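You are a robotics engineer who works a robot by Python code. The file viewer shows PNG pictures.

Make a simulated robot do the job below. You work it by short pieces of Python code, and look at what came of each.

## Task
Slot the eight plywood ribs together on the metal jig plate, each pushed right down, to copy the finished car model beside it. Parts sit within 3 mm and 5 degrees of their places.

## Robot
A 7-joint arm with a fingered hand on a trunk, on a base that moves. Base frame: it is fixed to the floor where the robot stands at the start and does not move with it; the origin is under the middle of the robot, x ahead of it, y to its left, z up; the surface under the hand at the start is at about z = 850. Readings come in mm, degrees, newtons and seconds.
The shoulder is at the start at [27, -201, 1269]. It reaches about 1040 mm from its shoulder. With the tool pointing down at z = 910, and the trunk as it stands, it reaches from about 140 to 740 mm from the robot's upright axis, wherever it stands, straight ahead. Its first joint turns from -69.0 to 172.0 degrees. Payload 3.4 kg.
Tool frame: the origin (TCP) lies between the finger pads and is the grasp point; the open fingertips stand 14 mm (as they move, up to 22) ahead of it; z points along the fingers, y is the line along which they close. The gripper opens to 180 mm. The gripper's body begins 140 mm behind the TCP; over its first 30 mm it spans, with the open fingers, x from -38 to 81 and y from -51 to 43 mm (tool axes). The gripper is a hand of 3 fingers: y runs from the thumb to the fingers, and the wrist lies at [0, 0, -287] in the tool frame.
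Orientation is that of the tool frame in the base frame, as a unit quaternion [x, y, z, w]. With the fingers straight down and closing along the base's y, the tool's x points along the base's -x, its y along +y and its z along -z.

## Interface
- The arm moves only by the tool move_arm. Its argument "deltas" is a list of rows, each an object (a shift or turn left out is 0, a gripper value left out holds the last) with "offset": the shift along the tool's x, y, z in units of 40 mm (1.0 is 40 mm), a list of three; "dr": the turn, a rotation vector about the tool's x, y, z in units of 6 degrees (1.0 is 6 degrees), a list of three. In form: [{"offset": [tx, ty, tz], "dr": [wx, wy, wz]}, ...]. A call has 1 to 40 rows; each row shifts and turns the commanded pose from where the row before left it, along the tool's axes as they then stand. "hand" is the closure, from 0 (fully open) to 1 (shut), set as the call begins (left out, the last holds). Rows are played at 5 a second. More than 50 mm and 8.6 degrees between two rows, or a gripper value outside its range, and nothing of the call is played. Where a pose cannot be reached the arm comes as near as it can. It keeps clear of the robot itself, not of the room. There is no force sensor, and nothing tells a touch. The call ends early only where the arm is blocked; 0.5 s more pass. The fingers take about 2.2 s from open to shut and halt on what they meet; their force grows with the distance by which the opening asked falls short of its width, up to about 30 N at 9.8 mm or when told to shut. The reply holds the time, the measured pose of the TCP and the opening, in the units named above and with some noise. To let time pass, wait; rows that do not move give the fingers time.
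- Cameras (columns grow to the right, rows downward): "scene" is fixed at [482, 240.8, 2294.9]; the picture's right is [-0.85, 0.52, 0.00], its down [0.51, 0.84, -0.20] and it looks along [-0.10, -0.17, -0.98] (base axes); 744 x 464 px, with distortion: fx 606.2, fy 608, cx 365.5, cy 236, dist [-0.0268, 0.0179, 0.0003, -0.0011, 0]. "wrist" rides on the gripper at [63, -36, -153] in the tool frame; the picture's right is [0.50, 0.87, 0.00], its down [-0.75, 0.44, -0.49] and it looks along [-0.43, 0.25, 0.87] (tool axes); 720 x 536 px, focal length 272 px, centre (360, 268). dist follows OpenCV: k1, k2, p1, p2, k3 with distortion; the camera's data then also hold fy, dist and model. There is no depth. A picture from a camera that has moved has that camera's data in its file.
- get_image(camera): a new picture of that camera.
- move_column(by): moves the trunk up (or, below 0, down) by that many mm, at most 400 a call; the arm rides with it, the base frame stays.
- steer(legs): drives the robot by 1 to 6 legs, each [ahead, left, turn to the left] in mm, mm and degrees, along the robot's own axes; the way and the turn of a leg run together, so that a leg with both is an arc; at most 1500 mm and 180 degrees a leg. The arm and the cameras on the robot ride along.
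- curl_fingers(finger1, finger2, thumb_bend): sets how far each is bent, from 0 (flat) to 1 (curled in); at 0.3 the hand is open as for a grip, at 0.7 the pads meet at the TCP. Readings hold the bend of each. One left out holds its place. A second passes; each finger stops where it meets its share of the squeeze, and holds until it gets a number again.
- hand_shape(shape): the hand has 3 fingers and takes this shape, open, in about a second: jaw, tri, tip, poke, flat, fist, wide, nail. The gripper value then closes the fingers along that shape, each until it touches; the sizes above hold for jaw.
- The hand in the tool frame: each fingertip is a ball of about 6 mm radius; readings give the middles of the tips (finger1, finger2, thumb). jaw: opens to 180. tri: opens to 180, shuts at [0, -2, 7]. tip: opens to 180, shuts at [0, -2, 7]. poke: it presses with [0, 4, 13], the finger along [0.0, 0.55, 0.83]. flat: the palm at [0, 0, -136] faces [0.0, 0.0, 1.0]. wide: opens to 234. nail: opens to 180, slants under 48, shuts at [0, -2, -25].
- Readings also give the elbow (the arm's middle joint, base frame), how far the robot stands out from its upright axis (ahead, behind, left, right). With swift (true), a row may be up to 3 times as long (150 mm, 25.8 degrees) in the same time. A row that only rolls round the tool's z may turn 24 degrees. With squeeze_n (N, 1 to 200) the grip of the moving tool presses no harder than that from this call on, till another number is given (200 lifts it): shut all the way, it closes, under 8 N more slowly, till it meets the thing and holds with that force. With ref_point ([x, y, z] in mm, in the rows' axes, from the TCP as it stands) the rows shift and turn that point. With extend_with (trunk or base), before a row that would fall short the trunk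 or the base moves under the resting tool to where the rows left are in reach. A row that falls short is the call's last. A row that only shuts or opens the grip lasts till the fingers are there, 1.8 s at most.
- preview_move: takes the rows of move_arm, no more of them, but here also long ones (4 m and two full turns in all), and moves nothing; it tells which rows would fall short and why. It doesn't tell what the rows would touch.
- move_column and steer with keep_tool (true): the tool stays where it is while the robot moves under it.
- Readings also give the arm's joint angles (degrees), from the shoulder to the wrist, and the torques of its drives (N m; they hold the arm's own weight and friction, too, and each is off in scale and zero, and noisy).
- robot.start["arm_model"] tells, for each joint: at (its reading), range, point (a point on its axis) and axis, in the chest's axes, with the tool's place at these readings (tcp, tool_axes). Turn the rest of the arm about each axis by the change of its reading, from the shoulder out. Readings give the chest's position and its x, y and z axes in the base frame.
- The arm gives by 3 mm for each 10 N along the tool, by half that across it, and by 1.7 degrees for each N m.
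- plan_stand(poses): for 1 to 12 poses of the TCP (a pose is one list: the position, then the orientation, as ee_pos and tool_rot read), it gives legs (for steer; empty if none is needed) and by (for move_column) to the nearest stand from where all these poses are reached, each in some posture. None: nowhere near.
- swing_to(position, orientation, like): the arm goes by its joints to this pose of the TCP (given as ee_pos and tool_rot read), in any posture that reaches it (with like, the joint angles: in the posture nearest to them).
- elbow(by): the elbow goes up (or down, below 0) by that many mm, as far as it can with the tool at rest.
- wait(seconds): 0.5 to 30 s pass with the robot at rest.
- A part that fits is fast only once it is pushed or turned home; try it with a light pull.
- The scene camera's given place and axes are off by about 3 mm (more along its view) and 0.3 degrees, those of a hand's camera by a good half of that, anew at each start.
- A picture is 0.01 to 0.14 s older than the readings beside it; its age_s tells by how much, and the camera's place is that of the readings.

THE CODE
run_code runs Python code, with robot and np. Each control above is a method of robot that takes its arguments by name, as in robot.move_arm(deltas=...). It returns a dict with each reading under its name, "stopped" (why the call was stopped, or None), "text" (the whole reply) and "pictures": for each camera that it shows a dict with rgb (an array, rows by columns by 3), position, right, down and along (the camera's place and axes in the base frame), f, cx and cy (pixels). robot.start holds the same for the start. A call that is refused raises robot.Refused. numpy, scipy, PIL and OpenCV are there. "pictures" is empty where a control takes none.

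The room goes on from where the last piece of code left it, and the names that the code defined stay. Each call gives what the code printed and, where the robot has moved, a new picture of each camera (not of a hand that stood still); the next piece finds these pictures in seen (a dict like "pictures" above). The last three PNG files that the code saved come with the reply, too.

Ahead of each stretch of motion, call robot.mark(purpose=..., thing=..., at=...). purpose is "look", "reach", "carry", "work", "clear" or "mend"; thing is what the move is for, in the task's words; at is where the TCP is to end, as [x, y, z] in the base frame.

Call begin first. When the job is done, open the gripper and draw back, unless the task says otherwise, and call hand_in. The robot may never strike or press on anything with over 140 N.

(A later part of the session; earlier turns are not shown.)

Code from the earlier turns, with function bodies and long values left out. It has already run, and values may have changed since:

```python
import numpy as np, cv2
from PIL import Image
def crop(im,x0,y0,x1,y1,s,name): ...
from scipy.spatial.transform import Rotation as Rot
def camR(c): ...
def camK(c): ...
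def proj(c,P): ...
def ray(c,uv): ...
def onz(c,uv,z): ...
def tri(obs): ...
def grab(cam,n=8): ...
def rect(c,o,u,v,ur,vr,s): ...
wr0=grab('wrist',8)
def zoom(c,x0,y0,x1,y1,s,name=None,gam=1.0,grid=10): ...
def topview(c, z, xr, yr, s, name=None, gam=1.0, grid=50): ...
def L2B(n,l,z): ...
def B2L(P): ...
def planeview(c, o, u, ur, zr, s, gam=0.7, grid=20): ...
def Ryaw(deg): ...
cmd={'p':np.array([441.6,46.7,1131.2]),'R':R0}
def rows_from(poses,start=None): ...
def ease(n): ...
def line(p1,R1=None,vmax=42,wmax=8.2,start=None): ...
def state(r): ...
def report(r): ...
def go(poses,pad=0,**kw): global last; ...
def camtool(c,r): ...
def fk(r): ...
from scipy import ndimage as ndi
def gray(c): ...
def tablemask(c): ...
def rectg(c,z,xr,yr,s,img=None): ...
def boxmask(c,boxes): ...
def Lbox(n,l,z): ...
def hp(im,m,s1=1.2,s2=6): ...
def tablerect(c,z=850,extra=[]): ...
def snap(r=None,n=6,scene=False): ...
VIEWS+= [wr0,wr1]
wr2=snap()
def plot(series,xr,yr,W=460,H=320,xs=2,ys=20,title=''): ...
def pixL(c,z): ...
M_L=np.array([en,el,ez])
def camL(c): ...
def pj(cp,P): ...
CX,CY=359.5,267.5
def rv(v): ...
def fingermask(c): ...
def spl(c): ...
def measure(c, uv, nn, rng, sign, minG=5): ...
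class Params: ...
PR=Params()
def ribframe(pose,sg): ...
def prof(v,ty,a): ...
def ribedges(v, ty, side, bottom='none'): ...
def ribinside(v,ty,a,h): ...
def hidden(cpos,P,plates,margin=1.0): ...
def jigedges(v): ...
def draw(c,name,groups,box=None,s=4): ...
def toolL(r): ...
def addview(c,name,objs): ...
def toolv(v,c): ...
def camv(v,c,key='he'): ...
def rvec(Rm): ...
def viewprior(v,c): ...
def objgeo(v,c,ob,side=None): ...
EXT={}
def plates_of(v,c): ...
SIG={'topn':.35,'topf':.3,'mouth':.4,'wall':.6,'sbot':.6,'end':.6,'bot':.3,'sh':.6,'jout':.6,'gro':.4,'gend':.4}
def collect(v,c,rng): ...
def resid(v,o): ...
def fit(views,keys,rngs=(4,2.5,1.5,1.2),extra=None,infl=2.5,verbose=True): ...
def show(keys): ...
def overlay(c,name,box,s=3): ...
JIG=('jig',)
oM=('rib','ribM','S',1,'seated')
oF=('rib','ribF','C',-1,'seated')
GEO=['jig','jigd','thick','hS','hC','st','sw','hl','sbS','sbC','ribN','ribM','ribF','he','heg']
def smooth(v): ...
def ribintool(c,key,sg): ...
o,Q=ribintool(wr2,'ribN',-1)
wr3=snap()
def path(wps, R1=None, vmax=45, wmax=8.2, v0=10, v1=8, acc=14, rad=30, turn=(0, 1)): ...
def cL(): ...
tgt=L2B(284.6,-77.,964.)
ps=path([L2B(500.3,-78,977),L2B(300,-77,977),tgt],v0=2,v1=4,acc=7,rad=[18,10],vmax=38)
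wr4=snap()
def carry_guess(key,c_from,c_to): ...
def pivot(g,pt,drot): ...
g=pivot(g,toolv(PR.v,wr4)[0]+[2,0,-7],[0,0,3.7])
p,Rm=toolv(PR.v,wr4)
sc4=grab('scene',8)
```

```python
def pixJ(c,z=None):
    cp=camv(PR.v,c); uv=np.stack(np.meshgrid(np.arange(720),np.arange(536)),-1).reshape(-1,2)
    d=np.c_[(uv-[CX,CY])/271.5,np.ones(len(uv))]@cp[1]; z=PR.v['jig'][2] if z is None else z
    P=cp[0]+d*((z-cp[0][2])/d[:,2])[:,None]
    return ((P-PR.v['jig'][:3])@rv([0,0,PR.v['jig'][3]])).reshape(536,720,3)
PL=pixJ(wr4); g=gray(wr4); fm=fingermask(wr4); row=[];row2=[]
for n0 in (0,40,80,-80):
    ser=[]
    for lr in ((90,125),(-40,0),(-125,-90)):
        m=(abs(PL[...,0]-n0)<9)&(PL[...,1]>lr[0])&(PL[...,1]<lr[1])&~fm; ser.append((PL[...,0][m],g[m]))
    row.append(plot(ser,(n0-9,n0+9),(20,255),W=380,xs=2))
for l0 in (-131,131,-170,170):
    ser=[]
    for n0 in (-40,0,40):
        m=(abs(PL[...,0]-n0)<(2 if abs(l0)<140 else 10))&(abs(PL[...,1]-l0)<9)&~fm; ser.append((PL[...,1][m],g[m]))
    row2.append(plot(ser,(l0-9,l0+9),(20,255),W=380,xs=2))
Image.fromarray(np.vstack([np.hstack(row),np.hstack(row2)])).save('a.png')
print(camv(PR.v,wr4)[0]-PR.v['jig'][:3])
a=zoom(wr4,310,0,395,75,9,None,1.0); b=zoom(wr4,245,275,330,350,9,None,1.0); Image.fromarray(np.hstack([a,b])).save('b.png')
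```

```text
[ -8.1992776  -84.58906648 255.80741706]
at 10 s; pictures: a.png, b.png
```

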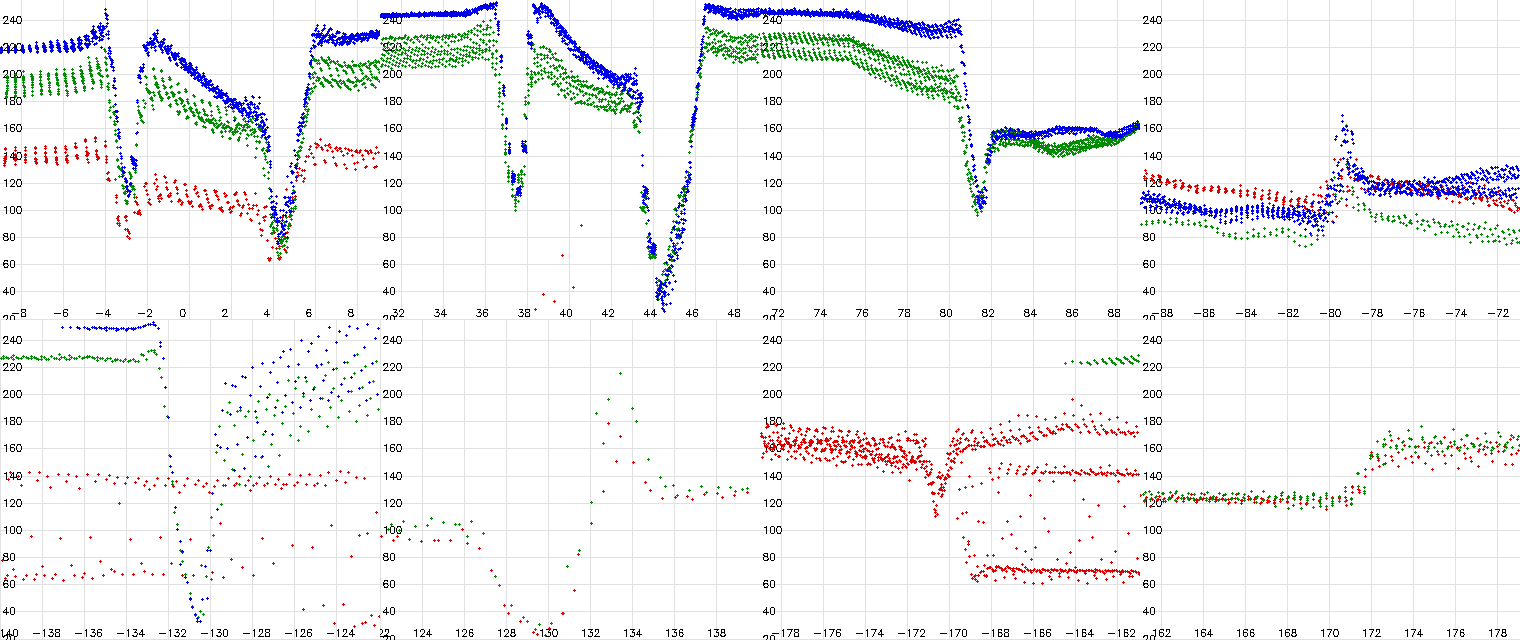

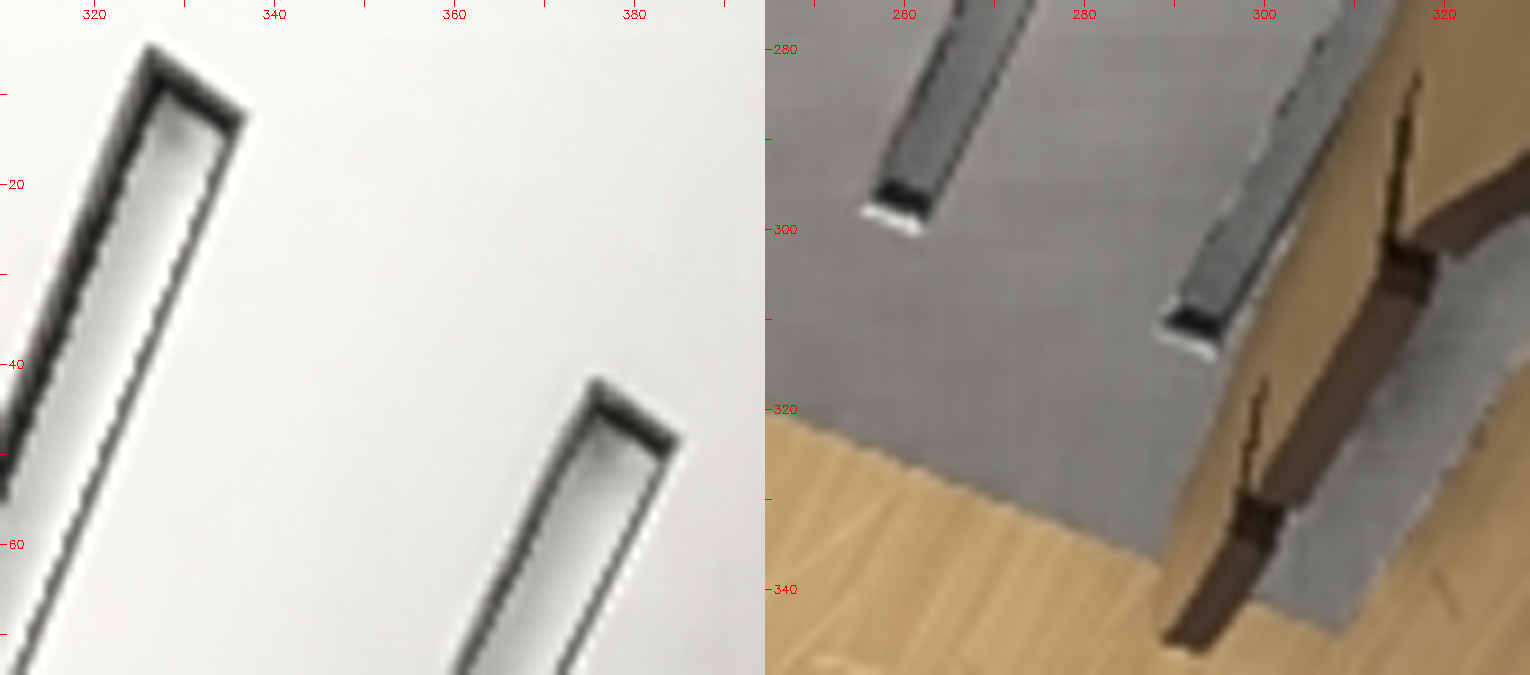

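```python
PR.add('ch',[1.2],[0.3]); SIG.update(gin=.45,gein=.4,jout=.45)
def jigedges(v):
    Lj,Wj,Lg,Wg,sp=v['jigd']; ch=v['ch'][0]; P=[];T=[];tag=[]
    def add(p,tn,g): p=np.atleast_2d(p); P.append(p); T.append(np.broadcast_to(tn,p.shape)); tag.extend([g]*len(p))
    for s_ in (1,-1):
        l=np.arange(-160,161,6.); add(np.c_[np.full(len(l),s_*Wj/2),l,0*l-.8],[0,s_,0],'jout')
        n=np.arange(-72,73,4.); add(np.c_[n,np.full(len(n),s_*Lj/2),0*n-.8],[-s_,0,0],'jout')
        for k in (-1,0,1):
            l=np.arange(-126,127,4.)
            add(np.c_[np.full(len(l),k*sp+s_*(Wg/2+ch)),l,0*l],[0,s_,0],'gro'); add(np.c_[np.full(len(l),k*sp+s_*Wg/2),l,0*l-ch],[0,s_,0],'gin')
            add([[k*sp+d,s_*(Lg/2+ch),0] for d in (-1.2,0,1.2)],[-s_,0,0],'gend'); add([[k*sp+d,s_*Lg/2,-ch] for d in (-1.2,0,1.2)],[-s_,0,0],'gein')
    Rm=rv([0,0,v['jig'][3]])
    return np.vstack(P)@Rm.T+v['jig'][:3],np.vstack(T)@Rm.T,np.array(tag)
def samp(c,uv,nn,st):
    tt=np.stack([-nn[:,1],nn[:,0]],-1)
    Q=uv[:,None,None,:]+st[None,:,None,None]*nn[:,None,None,:]+np.array([-1,0,1.])[None,None,:,None]*tt[:,None,None,:]
    return np.stack([ndi.map_coordinates(s_,[Q[...,1],Q[...,0]],order=3,prefilter=False,mode='nearest').mean(2) for s_ in spl(c)],-1)
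def measure(c,uv,nn,rng,sign,minG=5):
    # sign: +-1 brighter along / against the normal, +-2 the same for warmth (R-B), 0 any
    st=np.arange(-rng-2,rng+2.01,0.25); V=samp(c,uv,nn,st)
    D=ndi.gaussian_filter1d(V,2.0,axis=1,order=1)*4; sg=np.sign(sign)[:,None]
    G=np.where((sign==0)[:,None],np.sqrt((D**2).mean(-1)),np.where((abs(sign)==2)[:,None],sg*(D[...,0]-D[...,2]),sg*D.mean(-1)))
    pk=(G>np.roll(G,1,1))&(G>=np.roll(G,-1,1))&(abs(st)<=rng)[None]&(G>minG)
    sc_=np.where(pk,np.sqrt(np.maximum(G,0))*np.exp(-0.5*(st/(0.7*rng))**2)[None],-1)
    i=sc_.argmax(1); ar=np.arange(len(i)); ok=sc_[ar,i]>0; i=np.clip(i,1,len(st)-2)
    a,b,d=G[ar,i-1],G[ar,i],G[ar,i+1]; off=st[i]+0.25*0.5*(a-d)/np.minimum(a-2*b+d,-1e-6)
    return uv+nn*off[:,None],ok,b
def collect(v,c,rng):
    cp=camv(v,c); fm=fingermask(c); pls=plates_of(v,c); out=[]
    for ob in c['objs']:
        P,T,tag,side=objgeo(v,c,ob); dep=(P-cp[0])@cp[1][2]
        uv=pj(cp,P); d=pj(cp,P+0.5*T)-uv; ln=np.linalg.norm(d,axis=1); d/=ln[:,None]; nn=np.c_[-d[:,1],d[:,0]]
        ok=(dep>30)&(uv[:,0]>4)&(uv[:,0]<715)&(uv[:,1]>4)&(uv[:,1]<531)
        ii=np.clip(np.round(np.nan_to_num(uv)).astype(int),0,[719,535]); ok&=~fm[ii[:,1],ii[:,0]]
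        ok&=~hidden(cp[0],P,[p for o_,p in pls if o_ is not ob],2.5 if ob[0]=='jig' else 1.5)
        sign=np.zeros(len(P))
        if ob[0]=='jig':
            outw=np.cross(T,[0,0,1.]); s_=np.sign(((pj(cp,P+0.5*outw)-uv)*nn).sum(1)); sign=np.where(tag!='jout',s_,2*s_)
            facing=((cp[0]-P)*outw).sum(1)
            ok&=~((tag=='jout')&(facing>-3))   # only silhouette sides
            ok&=~(np.isin(tag,['gin','gein'])&(facing>-10))
        else:
            pl=[p for o_,p in pls if o_ is ob][0]; bdir=pl[1][:,1]*side; s_=np.sign(((pj(cp,P+0.5*bdir)-uv)*nn).sum(1))
            ang=abs((cp[0]-P)@pl[1][:,1])/np.linalg.norm(cp[0]-P,axis=1)
            ok&=~(np.isin(tag,['wall','sbot','end','bot','sh'])&(ang<0.07))
            Q=P+pl[1][:,2]*1.5
            ok&=~(np.isin(tag,['mouth','topf'])&hidden(cp[0],Q,[pl],-0.2))
            if rng>1.6: sign=np.where(tag=='topf',-s_,np.where(tag=='topn',s_,0))
        ok&=~np.isin(tag,c.get('skip',[]))
        idx=np.where(ok)[0]
        if len(idx)==0: continue
        m,good,G=measure(c,uv[idx],nn[idx],rng,sign[idx])
        if ob[0]=='jig':
            V=samp(c,m,nn[idx]*np.sign(sign[idx])[:,None],np.array([-1.2,-.8,.8,1.1,1.5,3.5,4.5])).mean(-1)
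            base=V[:,5:].mean(1); bump=(V[:,2:5].max(1)-base)/np.maximum(base-V[:,:2].min(1),5); tg=tag[idx]
            good&=~(np.isin(tg,['gro','gend'])&((bump>0.17)|(G<14)))&~(np.isin(tg,['gin','gein'])&(bump<0.28))
        idx=idx[good]
        if len(idx): out.append(dict(c=c,ob=ob,side=side,idx=idx,m=m[good],nn=nn[idx],tag=tag[idx],w=np.array([1/SIG[t] for t in tag[idx]])*np.minimum(1,G[good]/12)))
    return out
EXT_=None
def fit(views,keys,rngs=(4,2.5,1.5,1.2),extra=None,infl=2.5,verbose=True):
    v=PR.v; sl={}; n=0
    for k in keys: sl[k]=slice(n,n+len(v[k])); n+=len(v[k])
    def deps(o):
        ob=o['ob']; d={o['c']['name'],'he'}
        if ob[0]=='jig': d|={'jig','jigd','ch'}
        elif ob[0]=='rib': d|={ob[1],'thick','h'+ob[2],'st','sw','hl','sb'+ob[2],'tab'}
        else: d|=EXT[ob[0]][2](ob)
        return d
    def other():
        r=[(v[k]-PR.p[k])/PR.s[k] for k in keys]+[viewprior(v,c) for c in views]
        if extra: r.append(extra(v))
        return np.concatenate(r)
    def jac(f,ks):
        r0=f(); J=np.zeros((len(r0),n))
        for k in ks:
            for i in range(len(v[k])):
                v[k][i]+=1e-3; J[:,sl[k].start+i]=(f()-r0)/1e-3; v[k][i]-=1e-3
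        return r0,J
    for rng in rngs:
        obs=[o for c in views for o in collect(v,c,rng)]
        Js=[jac(lambda:resid(v,o),[k for k in keys if k in deps(o)]) for o in obs]
        r=np.concatenate([a for a,b in Js]); J=np.vstack([b for a,b in Js]); w=np.concatenate([o['w'] for o in obs])
        r2,J2=jac(other,keys); dx=np.zeros(n)
        for it in range(12):
            e=(r+J@dx)*w; cs=max(1.0,2*rng*(0.75**it)); W=w**2/(1+(e/cs)**2)/infl**2
            Hh=J.T@(J*W[:,None])+J2.T@J2; dx=-np.linalg.solve(Hh,J.T@(W*r)+J2.T@r2)
        for k in keys: v[k]+=dx[sl[k]]
    sd=np.sqrt(np.diag(np.linalg.inv(Hh))); fit.sd={k:sd[sl[k]] for k in keys}; fit.obs=obs
    if verbose:
        for o in obs:
            e=resid(v,o); print(o['c']['name'],o['ob'][:2],' '.join('%s:%d/%.2f'%(t,(o['tag']==t).sum(),np.median(abs(e[o['tag']==t]))) for t in np.unique(o['tag'])))
    return obs
PR.p['jigd'][:]=[340,160,262,6.6,40]; PR.s['jigd'][:]=[1,1,1,.3,.05]
VK=[c['name'] for c in VIEWS]
fit(VIEWS,GEO+['ch','tab','ribN3','ribN4']+VK,(2.5,2,1.5,1.2,1.2),extra=smooth)
show(['jig','jigd','ch','tab','thick','st','sw','hl','ribN','ribM','ribF','ribN4','he']+VK)
overlay(wr4,'a.png',(200,0,520,360),4);
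```

```text
v0 ('jig',) gend:6/0.10 gin:107/0.32 gro:154/0.39 jout:122/0.08
v0 ('rib', 'ribN') end:3/0.26 mouth:14/0.43 sbot:10/0.30 sh:3/0.46 topf:56/0.20 topn:58/0.07 wall:24/0.13
v0 ('rib', 'ribM') end:3/0.02 mouth:19/0.23 sbot:10/0.24 sh:3/0.40 topf:60/0.17 topn:52/0.10 wall:30/0.12
v0 ('rib', 'ribF') end:3/0.05 mouth:20/0.57 sbot:10/0.12 sh:4/0.81 topf:65/0.25 topn:56/0.13 wall:28/0.28
v1 ('jig',) gend:18/0.35 gin:93/0.09 gro:54/0.51 jout:93/0.09
v1 ('rib', 'ribN') end:6/0.13 mouth:17/0.07 sbot:10/0.17 sh:6/0.26 topf:68/0.07 topn:68/0.06 wall:30/0.11
v1 ('rib', 'ribM') mouth:16/0.07 topf:54/0.09 topn:36/0.13
v1 ('rib', 'ribF') end:2/0.10 mouth:12/0.12 sbot:8/0.07 sh:3/0.56 topf:44/0.09 topn:44/0.41 wall:19/0.10
v2 ('jig',) gend:17/0.65 gin:68/0.07 gro:75/0.37 jout:94/0.10
v2 ('rib', 'ribN') end:6/0.08 mouth:18/0.15 sbot:9/0.17 sh:6/0.38 topf:66/0.07 topn:69/0.05 wall:30/0.10
v2 ('rib', 'ribM') mouth:12/0.02 topf:48/0.07 topn:44/0.13
v2 ('rib', 'ribF') mouth:8/0.18 sbot:6/0.19 topf:26/0.05 topn:15/0.50 wall:16/0.13
v3 ('jig',) gend:17/0.52 gin:59/0.13 gro:72/0.36 jout:93/0.10
v3 ('rib', 'ribN3') end:6/0.15 mouth:17/0.11 sbot:7/0.11 sh:6/0.40 topf:56/0.05 topn:64/0.04 wall:27/0.07
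v3 ('rib', 'ribM') mouth:12/0.07 topf:41/0.07 topn:45/0.12
v3 ('rib', 'ribF') mouth:8/0.10 sbot:6/0.19 topf:26/0.06 topn:11/0.53 wall:16/0.17
v4 ('jig',) gein:6/0.37 gend:6/0.95 gin:2/0.49 gro:179/0.08 jout:95/0.11
v4 ('rib', 'ribN4') bot:50/0.07 end:6/0.21 mouth:16/0.12 sbot:8/0.18 sh:6/0.24 topf:57/0.06 topn:67/0.07 wall:28/0.10
jig [327.52, -54.33, 863.62, 0.07] +- [0.52, 0.65, 1.14, 0.15]
jigd [340.17, 160.02, 260.16, 6.88, 40.04] +- [0.43, 0.27, 0.46, 0.13, 0.04]
ch [0.94] +- [0.08]
tab [130.0, 6.83] +- [2.0, 1.35]
thick [5.83] +- [0.04]
st [-105.2, -55.25, -0.24, 55.04, 108.12] +- [0.58, 0.53, 0.53, 0.48, 0.47]
sw [3.14, 4.67] +- [0.1, 0.07]
hl [149.95] +- [0.27]
ribN [503.22, -54.45, 863.3, -0.01, -0.26, 0.06] +- [0.52, 0.66, 1.15, 0.05, 0.15, 0.15]
ribM [547.93, -54.25, 863.47, -0.0, 0.03, 0.06] +- [0.53, 0.71, 1.15, 0.05, 0.19, 0.15]
ribF [592.83, -54.42, 863.55, 0.0, 0.18, 0.15] +- [0.67, 0.71, 1.17, 0.05, 0.33, 0.18]
ribN4 [288.98, -56.37, 881.34, -1.5, -4.22, 4.86] +- [0.57, 0.81, 1.26, 0.28, 0.2, 0.16]
he [0.61, 0.61, 0.98, 0.12, 0.06, 0.14] +- [0.6, 0.61, 1.13, 0.08, 0.07, 0.15]
v0 [-0.17, 0.14, 0.7, 0.07, -0.04, -0.02] +- [0.5, 0.5, 0.35, 0.09, 0.09, 0.07]
v1 [0.46, -0.17, -0.41, -0.02, -0.04, 0.03] +- [0.3, 0.33, 0.32, 0.07, 0.07, 0.06]
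v2 [-0.54, -0.27, 0.65, -0.04, 0.02, 0.03] +- [0.29, 0.32, 0.29, 0.07, 0.07, 0.06]
v3 [-0.39, -0.17, 0.16, -0.03, 0.01, 0.02] +- [0.3, 0.32, 0.3, 0.07, 0.07, 0.06]
v4 [-0.13, -0.44, -0.75, -0.07, 0.03, 0.02] +- [0.35, 0.45, 0.37, 0.09, 0.09, 0.07]
at 10 s; pictures: a.png
```

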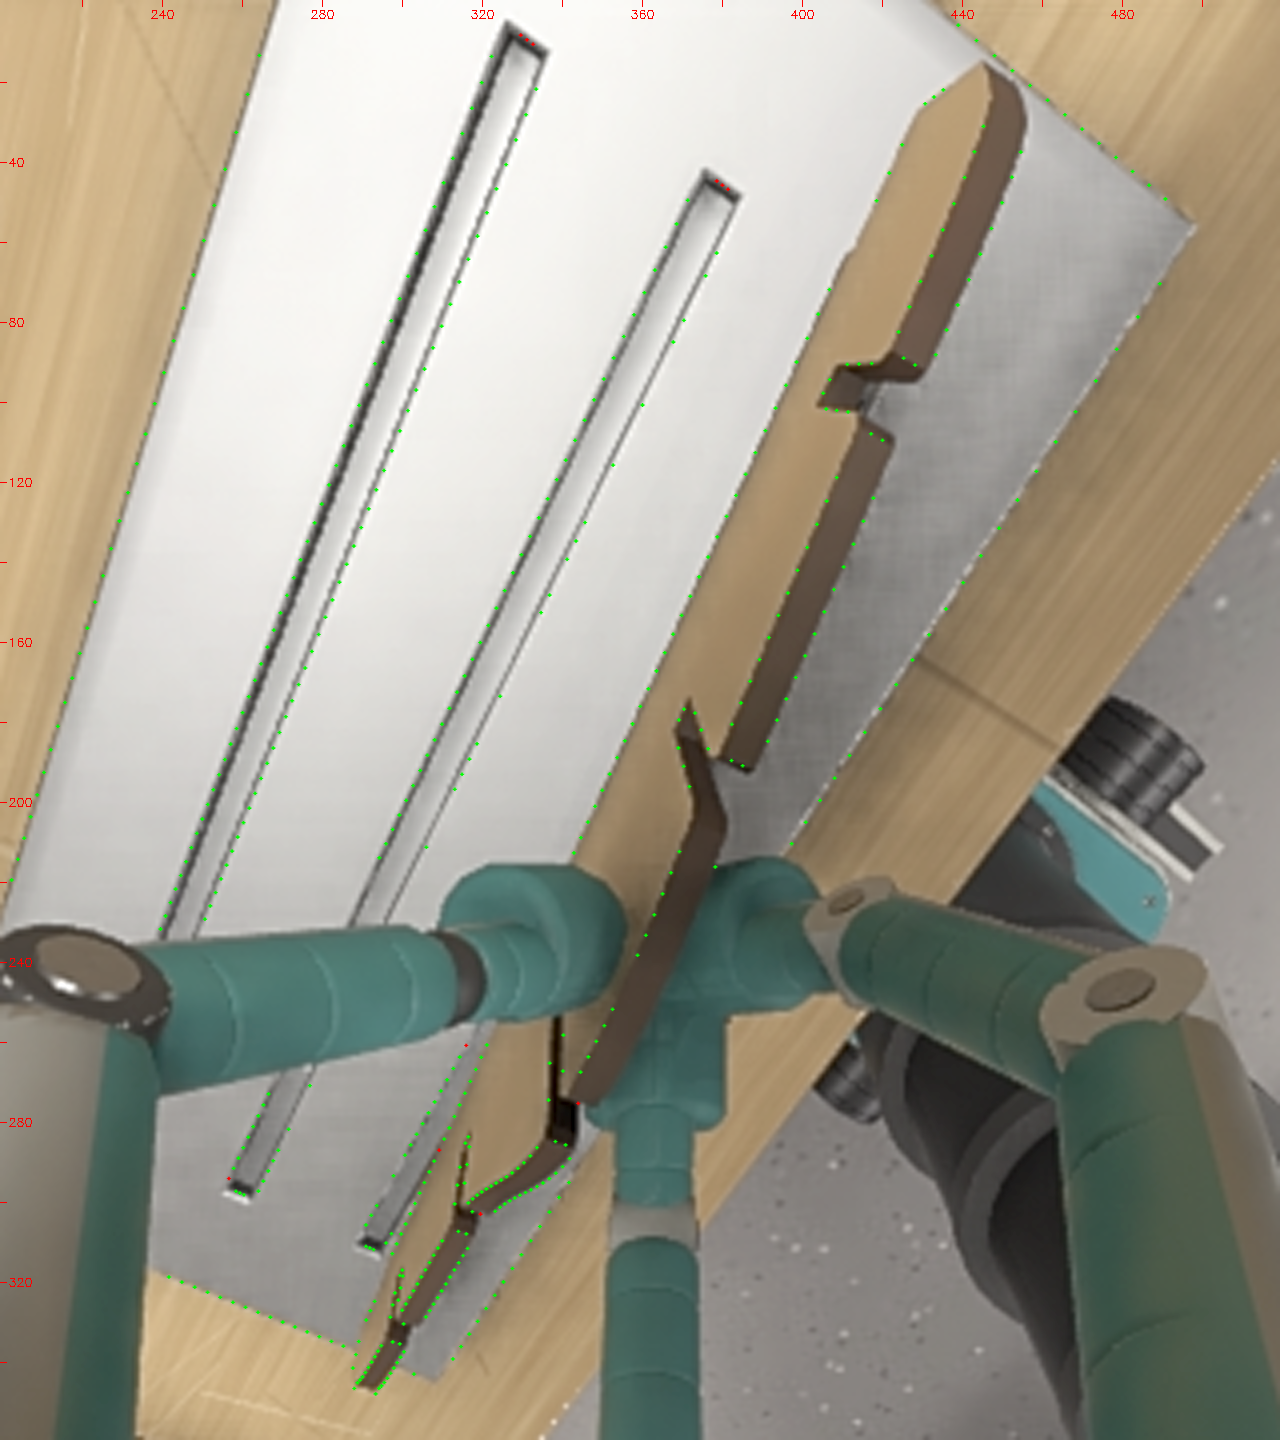

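```python
PR.p['jigd'][:]=[340,160,261.5,6.7,40]; PR.s['jigd'][:]=[.2,.2,.2,.2,.03]; SIG.update(gend=.9,gein=.7); PR.p['tab'][1]=6; PR.s['tab'][1]=.7
fit(VIEWS,GEO+['ch','tab','ribN3','ribN4']+VK,(1.5,1.2),extra=smooth,verbose=False); show(['jig','jigd','tab','ribN4','he'])
def groove(k,dz=0.):
    j=PR.v['jig']; return np.r_[j[:3]+rv([0,0,j[3]])@[40*k,0,dz],0,0,j[3]]
def aim(now,want):
    Q=rv(want[3:])@rv(now[3:]).T; p=want[:3]+Q@(cL()-now[:3])
    return M_L.T@p, Rot.from_matrix(M_L.T@Q@M_L)*cmd['R']
NV=[len(VIEWS)]
def track(prev,key,ty,sg,others,bottom='free',rngs=(4,2.5,1.5,1.2),guess=None,kind='rib',sig=[5,5,5,3,3,3],c=None,quiet=False):
    c=c or snap(); i=NV[0]; NV[0]+=1; k2='%s_%d'%(key.split('_')[0],i)
    addview(c,'v%d'%i,[JIG,(kind,k2,ty,sg,bottom)]+others)
    PR.add(k2,carry_guess(key,prev,c) if guess is None else guess,sig)
    fit([c],[c['name'],k2],rngs,verbose=not quiet); c['key']=k2
    p,Rm=toolv(PR.v,c); print(k2,PR.v[k2].round(2),'| tool-cmd',(p-B2L(c['cmdp'])).round(2),rvec(Rm@(M_L@c['cmdR'].as_matrix()).T).round(2))
    return c
p,R=aim(PR.v['ribN4'],groove(-1,10.)); print(B2L(p))
robot.mark(purpose='carry',thing='near long plywood rib',at=[float(v) for v in p])
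r=go(line(p,R,vmax=5,wmax=2.5))
c5=track(wr4,'ribN4','S',-1,[]); print('off',(PR.v[c5['key']]-groove(-1)).round(2))
overlay(c5,'a.png',(200,0,520,360),4);
```

```text
jig [327.57, -54.27, 863.71, 0.05] +- [0.5, 0.65, 1.13, 0.15]
jigd [340.01, 159.98, 261.44, 6.83, 40.02] +- [0.18, 0.15, 0.19, 0.12, 0.03]
tab [130.0, 6.19] +- [2.0, 0.65]
ribN4 [289.12, -56.28, 881.47, -1.47, -4.29, 4.84] +- [0.52, 0.8, 1.26, 0.29, 0.16, 0.16]
he [0.56, 0.63, 1.05, 0.12, 0.06, 0.15] +- [0.58, 0.61, 1.12, 0.08, 0.07, 0.15]
[287.41829072 -76.94537073 955.85088929]
t 11.5 stopped None | L meas [286.4 -75.7 956. ] cmd [287.4 -76.9 955.9] | rot err(base) [ 0.1  -0.06  0.29]
 width 7.2 bend [0.7, 0.71, 0.68] tips [[5.5, 3.8, 5.3], [-1.2, 4.2, 6.2], [0.4, -8.1, 5.2]]
 q [86.9, 37.3, -90.4, 128.6, -90.6, 88.6, 91.0] tau [11.95, 0.83, 9.59, -0.01, 1.23, -0.15, -0.32]
v5 ('jig',) gein:3/0.17 gend:3/0.43 gro:147/0.09 jout:88/0.10
v5 ('rib', 'ribN4_5') bot:45/0.53 end:6/0.66 mouth:18/0.18 sbot:7/0.16 sh:6/0.28 topf:57/0.07 topn:65/0.10 wall:28/0.14
ribN4_5 [ 2.8805e+02 -5.4250e+01  8.7328e+02 -1.1000e-01 -6.0000e-01  4.6000e-01] | tool-cmd [-1.19  1.    0.51] [ 0.04 -0.11  0.32]
off [ 0.48  0.06  9.57 -0.11 -0.6   0.41]
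at 12 s; pictures: scene, wrist, a.png
```

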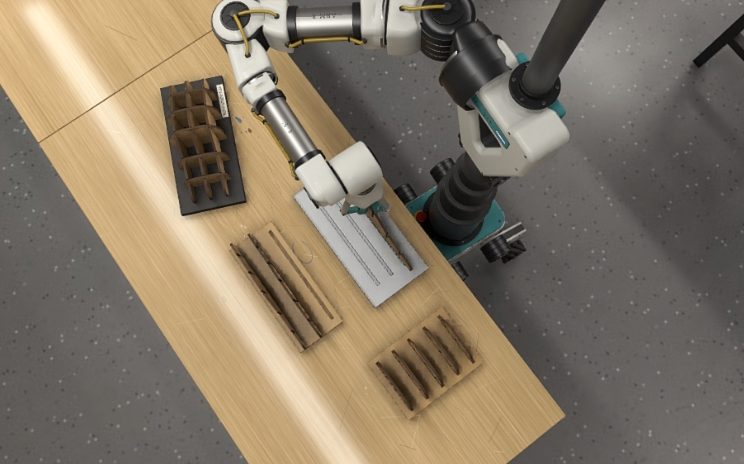

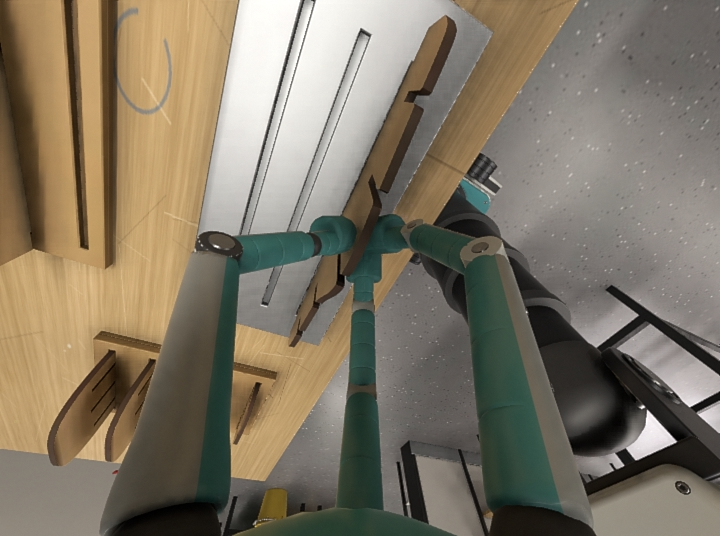

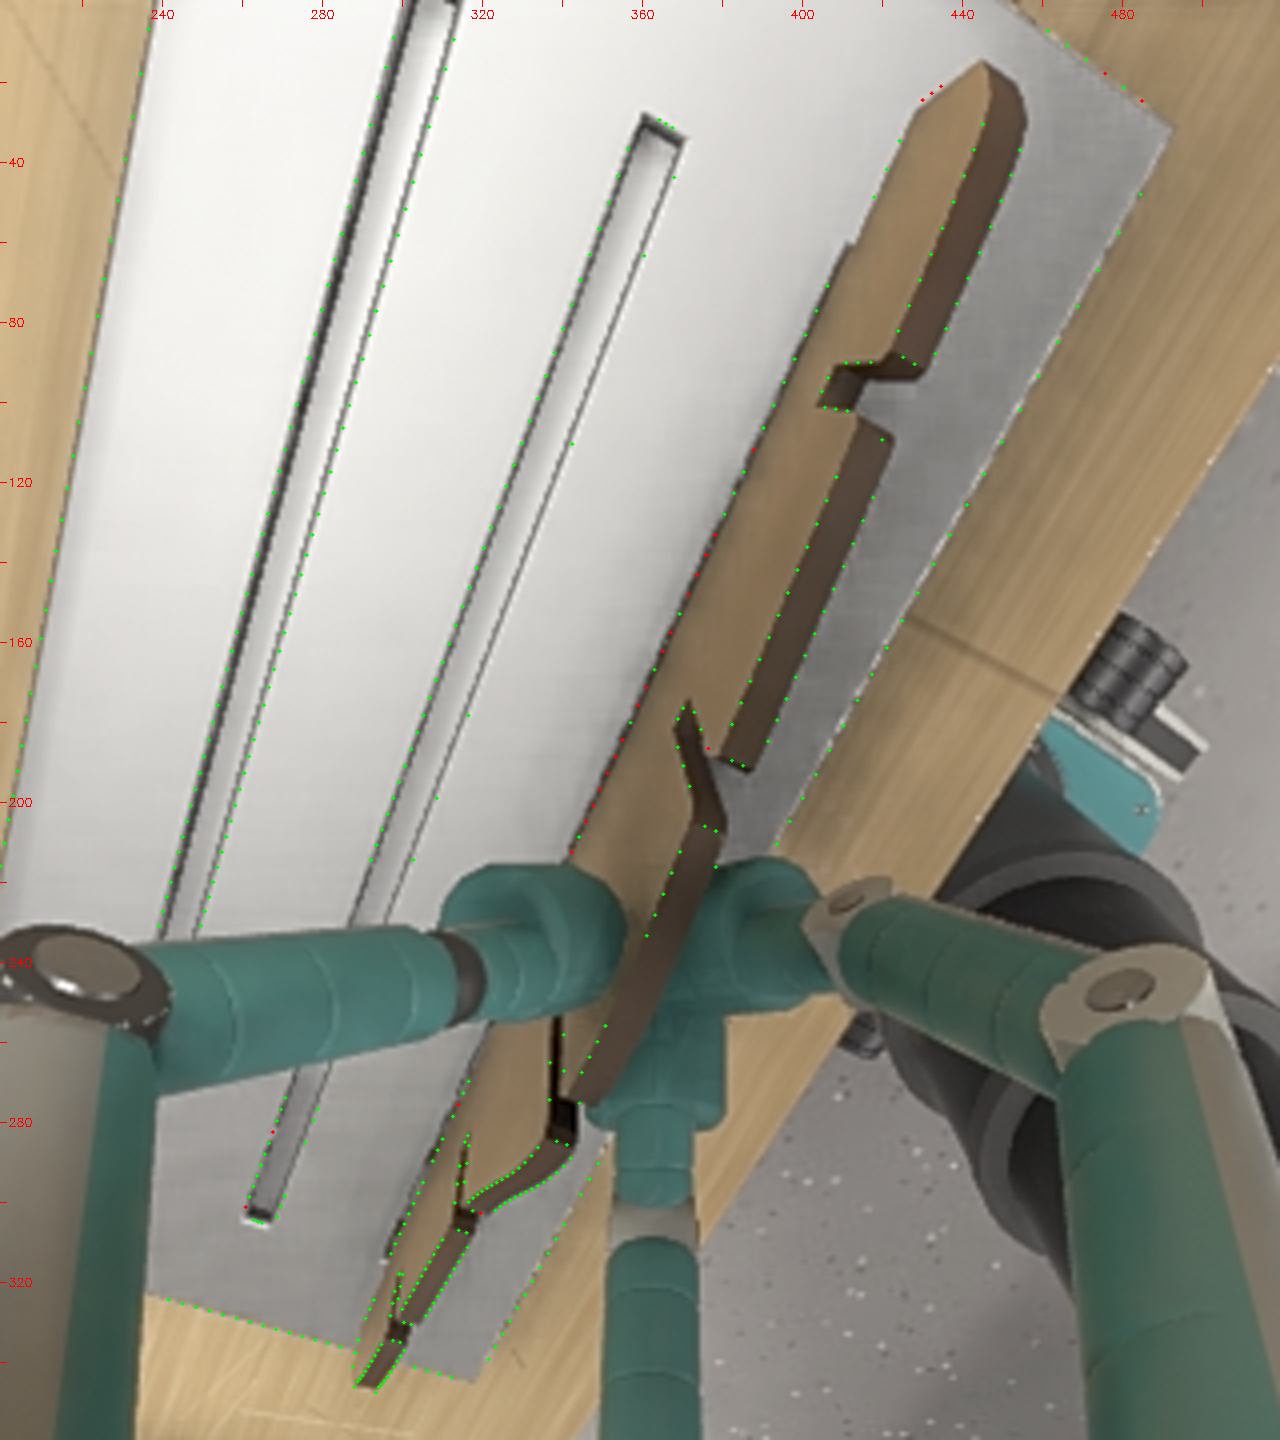

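```python
np.set_printoptions(suppress=True,linewidth=160)
print('carried',(carry_guess('ribN4',wr4,c5)-groove(-1)).round(2))
c5['skip']=['bot']; PR.v[c5['key']][:]=carry_guess('ribN4',wr4,c5)
fit([c5],[c5['name'],c5['key']],(1.5,1.2)); print('refit',(PR.v[c5['key']]-groove(-1)).round(2))
```

```text
carried [ 0.09  0.25  9.72  0.02 -0.22  0.34]
v5 ('jig',) gein:3/0.16 gend:3/0.51 gro:152/0.09 jout:87/0.10
v5 ('rib', 'ribN4_5') end:6/0.26 mouth:18/0.22 sbot:8/0.17 sh:6/0.18 topf:57/0.05 topn:65/0.04 wall:28/0.11
refit [ 0.17  0.17  9.65 -0.06 -0.26  0.35]
at 12 s; pictures: none, as the robot has not moved
```

```python
now=PR.v[c5['key']].copy(); now[4]=0
p1,R1=aim(now,groove(-1,7.)); p2,R2=aim(now,groove(-1,2.0))
robot.mark(purpose='carry',thing='near long plywood rib',at=[float(v) for v in p2])
ps=[(p1,R1)]; ps+=line(p2,R2,vmax=2.6,start=(p1,R1))
r=go(ps)
def track(prev,ty,sg,others,bottom='seated',rngs=(3,2,1.5,1.2),guess=None,kind='rib',sig=[5,5,5,3,3,3],c=None,quiet=False,key=None,skip=[]):
    key=key or prev['key']; c=c or snap(); i=NV[0]; NV[0]+=1; k2='%s_%d'%(key.split('_')[0],i)
    addview(c,'v%d'%i,[JIG,(kind,k2,ty,sg,bottom)]+others); c['skip']=list(skip)
    PR.add(k2,carry_guess(key,prev,c) if guess is None else guess,sig)
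    fit([c],[c['name'],k2],rngs,verbose=not quiet); c['key']=k2
    p,Rm=toolv(PR.v,c); print(k2,PR.v[k2].round(2),'| tool-cmd',(p-B2L(c['cmdp'])).round(2),rvec(Rm@(M_L@c['cmdR'].as_matrix()).T).round(2))
    print(' moved in the hand by',(PR.v[k2]-carry_guess(key,prev,c)).round(2))
    return c
c6=track(c5,'S',-1,[]); print('off',(PR.v[c6['key']]-groove(-1)).round(2))
overlay(c6,'a.png',(200,0,520,360),4);
```

```text
t 12.5 stopped None | L meas [285.7 -76.1 948.9] cmd [287.1 -77.2 948.2] | rot err(base) [ 0.18 -0.06 -0.02]
 width 7.2 bend [0.7, 0.71, 0.68] tips [[5.5, 3.8, 5.3], [-1.2, 4.2, 6.2], [0.0, -7.5, 4.6]]
 q [86.2, 37.6, -90.8, 128.5, -91.5, 88.1, 91.3] tau [11.67, 0.1, 9.01, -0.04, 0.89, 0.03, -0.33]
v6 ('jig',) gein:3/0.17 gend:3/0.72 gro:141/0.09 jout:82/0.08
v6 ('rib', 'ribN4_6') end:6/0.38 mouth:17/0.18 sbot:8/0.18 sh:6/0.20 topf:56/0.06 topn:65/0.06 wall:28/0.09
ribN4_6 [287.69 -54.62 866.76   0.06  -0.45   0.05] | tool-cmd [-1.34  0.61  1.45] [ 0.14 -0.12  0.07]
 moved in the hand by [ 0.17 -0.01  0.04 -0.04 -0.18  0.24]
off [ 0.11 -0.31  3.05  0.06 -0.45 -0.  ]
at 12 s; pictures: scene, wrist, a.png
```

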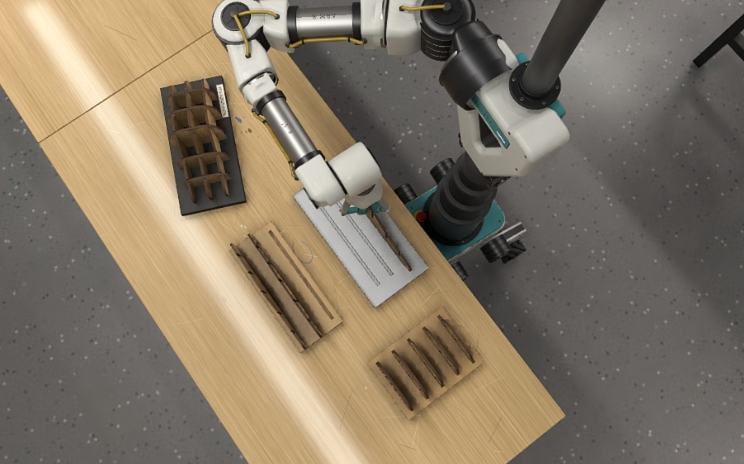

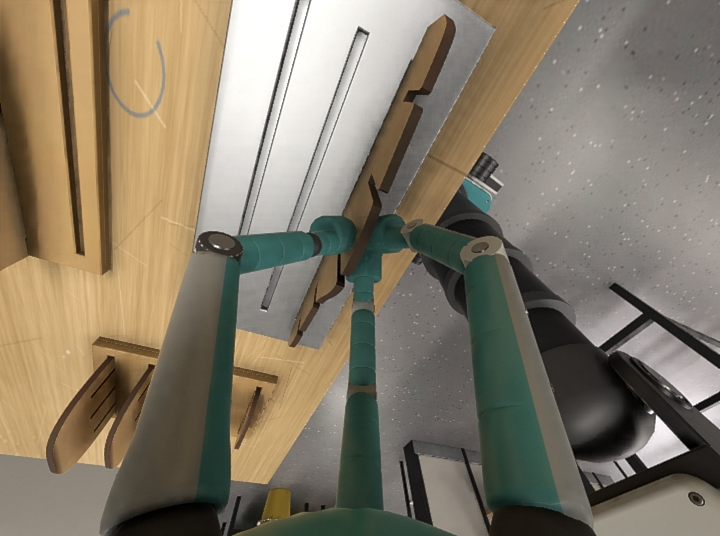

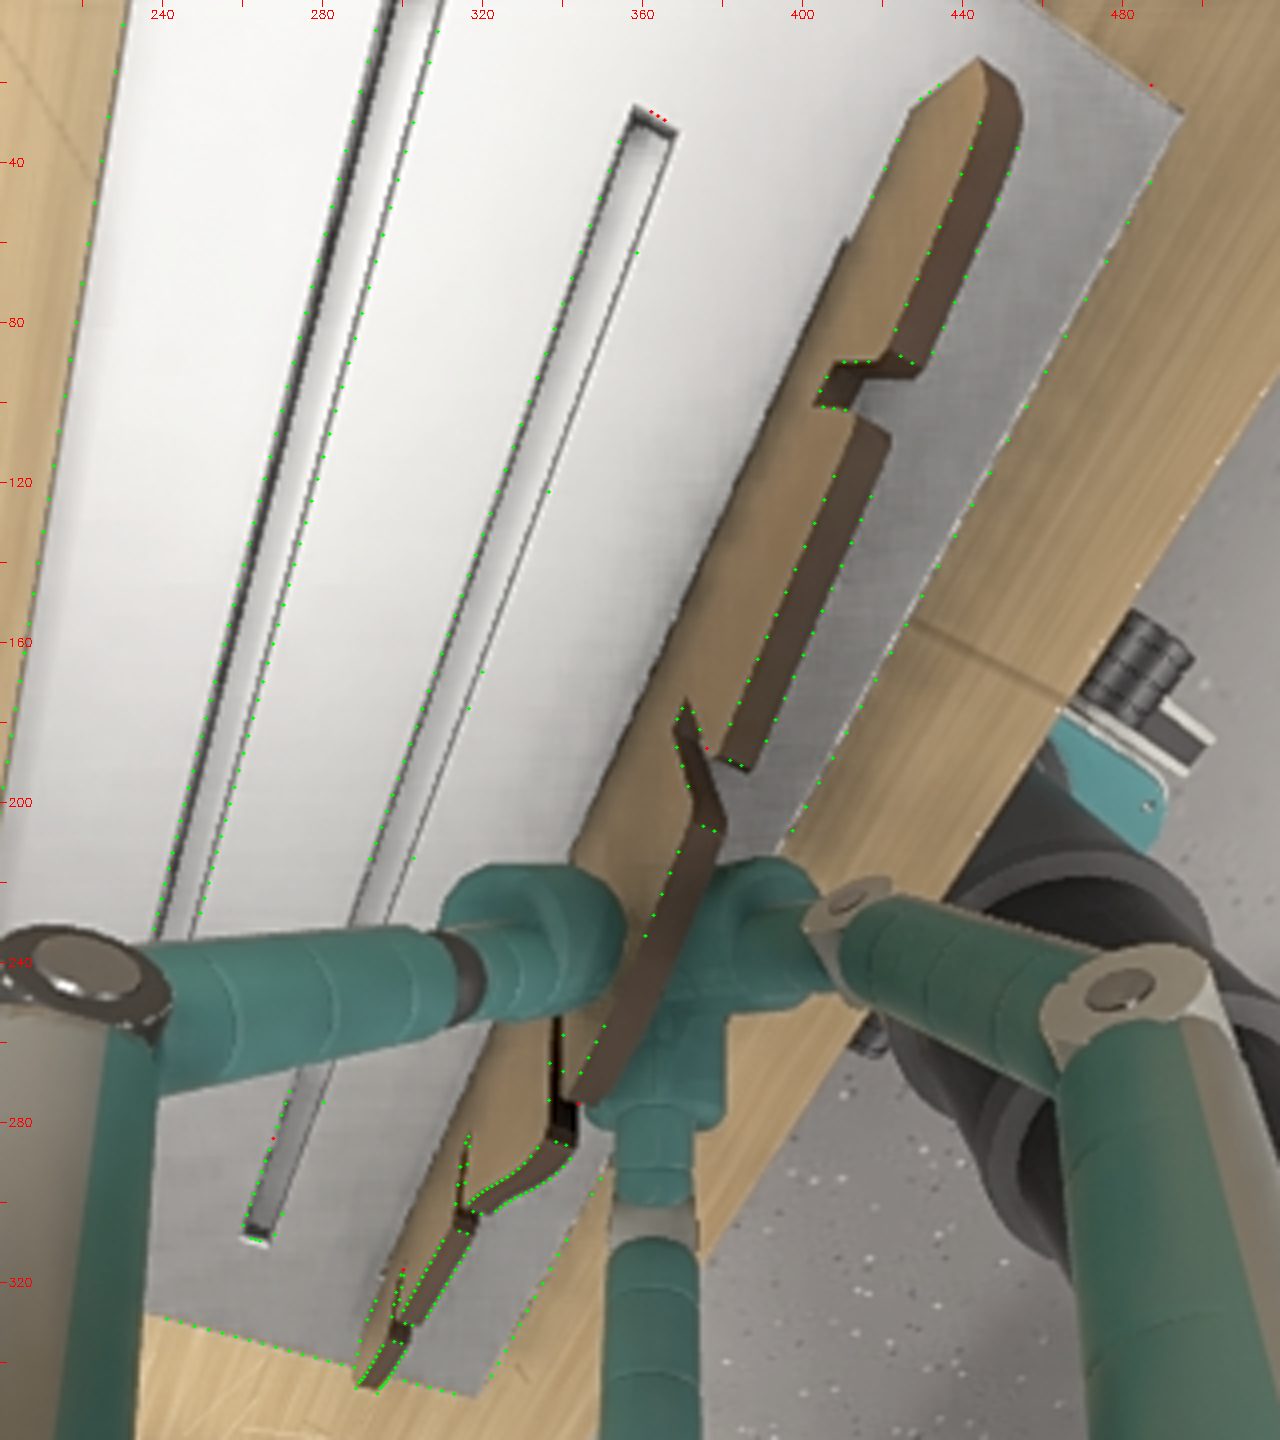

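```python
p=L2B(*(cL()+[0.5,0.2,-6.5]))
robot.mark(purpose='work',thing='near long plywood rib',at=[float(v) for v in p])
r=go(line(p,vmax=2.6))
c7=track(c6,'S',-1,[]); print('off',(PR.v[c7['key']]-groove(-1)).round(2))
```

```text
t 13.6 stopped None | L meas [285.6 -75.8 948. ] cmd [287.6 -77.  941.7] | rot err(base) [ 0.1  -0.14 -0.02]
 width 7.6 bend [0.7, 0.71, 0.68] tips [[4.9, 4.5, 4.9], [-1.2, 4.2, 6.2], [0.0, -7.5, 4.6]]
 q [86.0, 37.7, -90.8, 128.5, -91.7, 88.0, 91.1] tau [8.37, -0.18, 3.99, -0.09, -0.62, -0.01, -0.27]
v7 ('jig',) gein:3/0.20 gend:3/0.19 gro:139/0.09 jout:88/0.07
v7 ('rib', 'ribN4_7') end:6/0.41 mouth:16/0.16 sbot:8/0.12 sh:6/0.25 topf:57/0.05 topn:66/0.06 wall:28/0.13
ribN4_7 [287.7  -54.88 866.87  -0.04  -0.4    0.05] | tool-cmd [-1.41  0.36  6.73] [ 0.18 -0.12  0.08]
 moved in the hand by [-0.4  -0.28  1.32 -0.14  0.05 -0.01]
off [ 0.13 -0.57  3.16 -0.04 -0.4   0.  ]
at 14 s; pictures: scene, wrist
```

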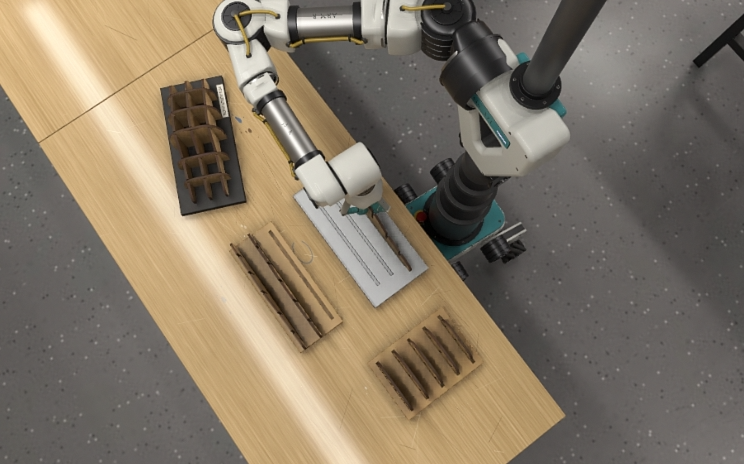

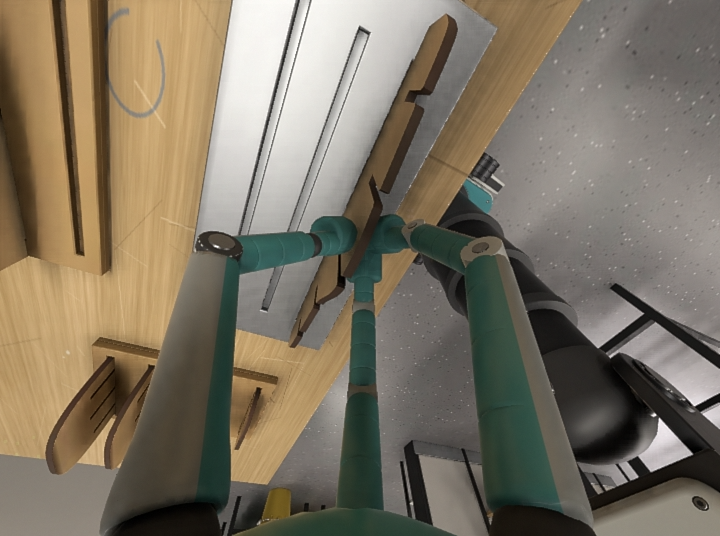

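```python
def rectL(c,z,nr,lr,s,gam=0.8,grid=10):
    cp=camv(PR.v,c); Lg,Ng=np.meshgrid(np.arange(lr[1],lr[0],-1/s),np.arange(nr[1],nr[0],-1/s))
    P=np.stack([Ng,Lg,np.full_like(Ng,z)],-1).reshape(-1,3); uv=pj(cp,P); uv[(P-cp[0])@cp[1][2]<10]=-99; uv=uv.reshape(Ng.shape+(2,)).astype(np.float32)
    im=cv2.remap(c['rgb'],uv[...,0],uv[...,1],cv2.INTER_CUBIC); im=(255*(im/255.)**gam).astype(np.uint8).copy()
    for l in np.arange(np.ceil(lr[0]/grid)*grid,lr[1],grid):
        X=int(round((lr[1]-l)*s)); cv2.line(im,(X,0),(X,6),(255,0,0)); cv2.putText(im,'%d'%l,(X-12,17),0,0.35,(255,0,0))
    for n in np.arange(np.ceil(nr[0]/grid)*grid,nr[1],grid):
        Y=int(round((nr[1]-n)*s)); cv2.line(im,(0,Y),(6,Y),(255,0,0)); cv2.putText(im,'%d'%n,(8,Y+4),0,0.35,(255,0,0))
    return im
zj=PR.v['jig'][2]
ims=[rectL(c,zj,(470,560),(20,115),7) for c in (wr0,wr2,wr4,c7)]
Image.fromarray(np.vstack([np.hstack(ims[:2]),np.hstack(ims[2:])])).save('a.png')
a=zoom(c7,390,10,470,100,9,None,0.8); b=zoom(c7,270,270,350,360,9,None,0.7); Image.fromarray(np.hstack([a,b])).save('b.png')
for c in (wr0,wr2,wr4,c7): print(camv(PR.v,c)[0].round(1))
```

```text
[ 377.3  -20.4 1283. ]
[ 536.  -140.3 1099.8]
[ 319.  -139.9 1116.6]
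[ 326.6 -148.  1095.6]
at 14 s; pictures: a.png, b.png
```

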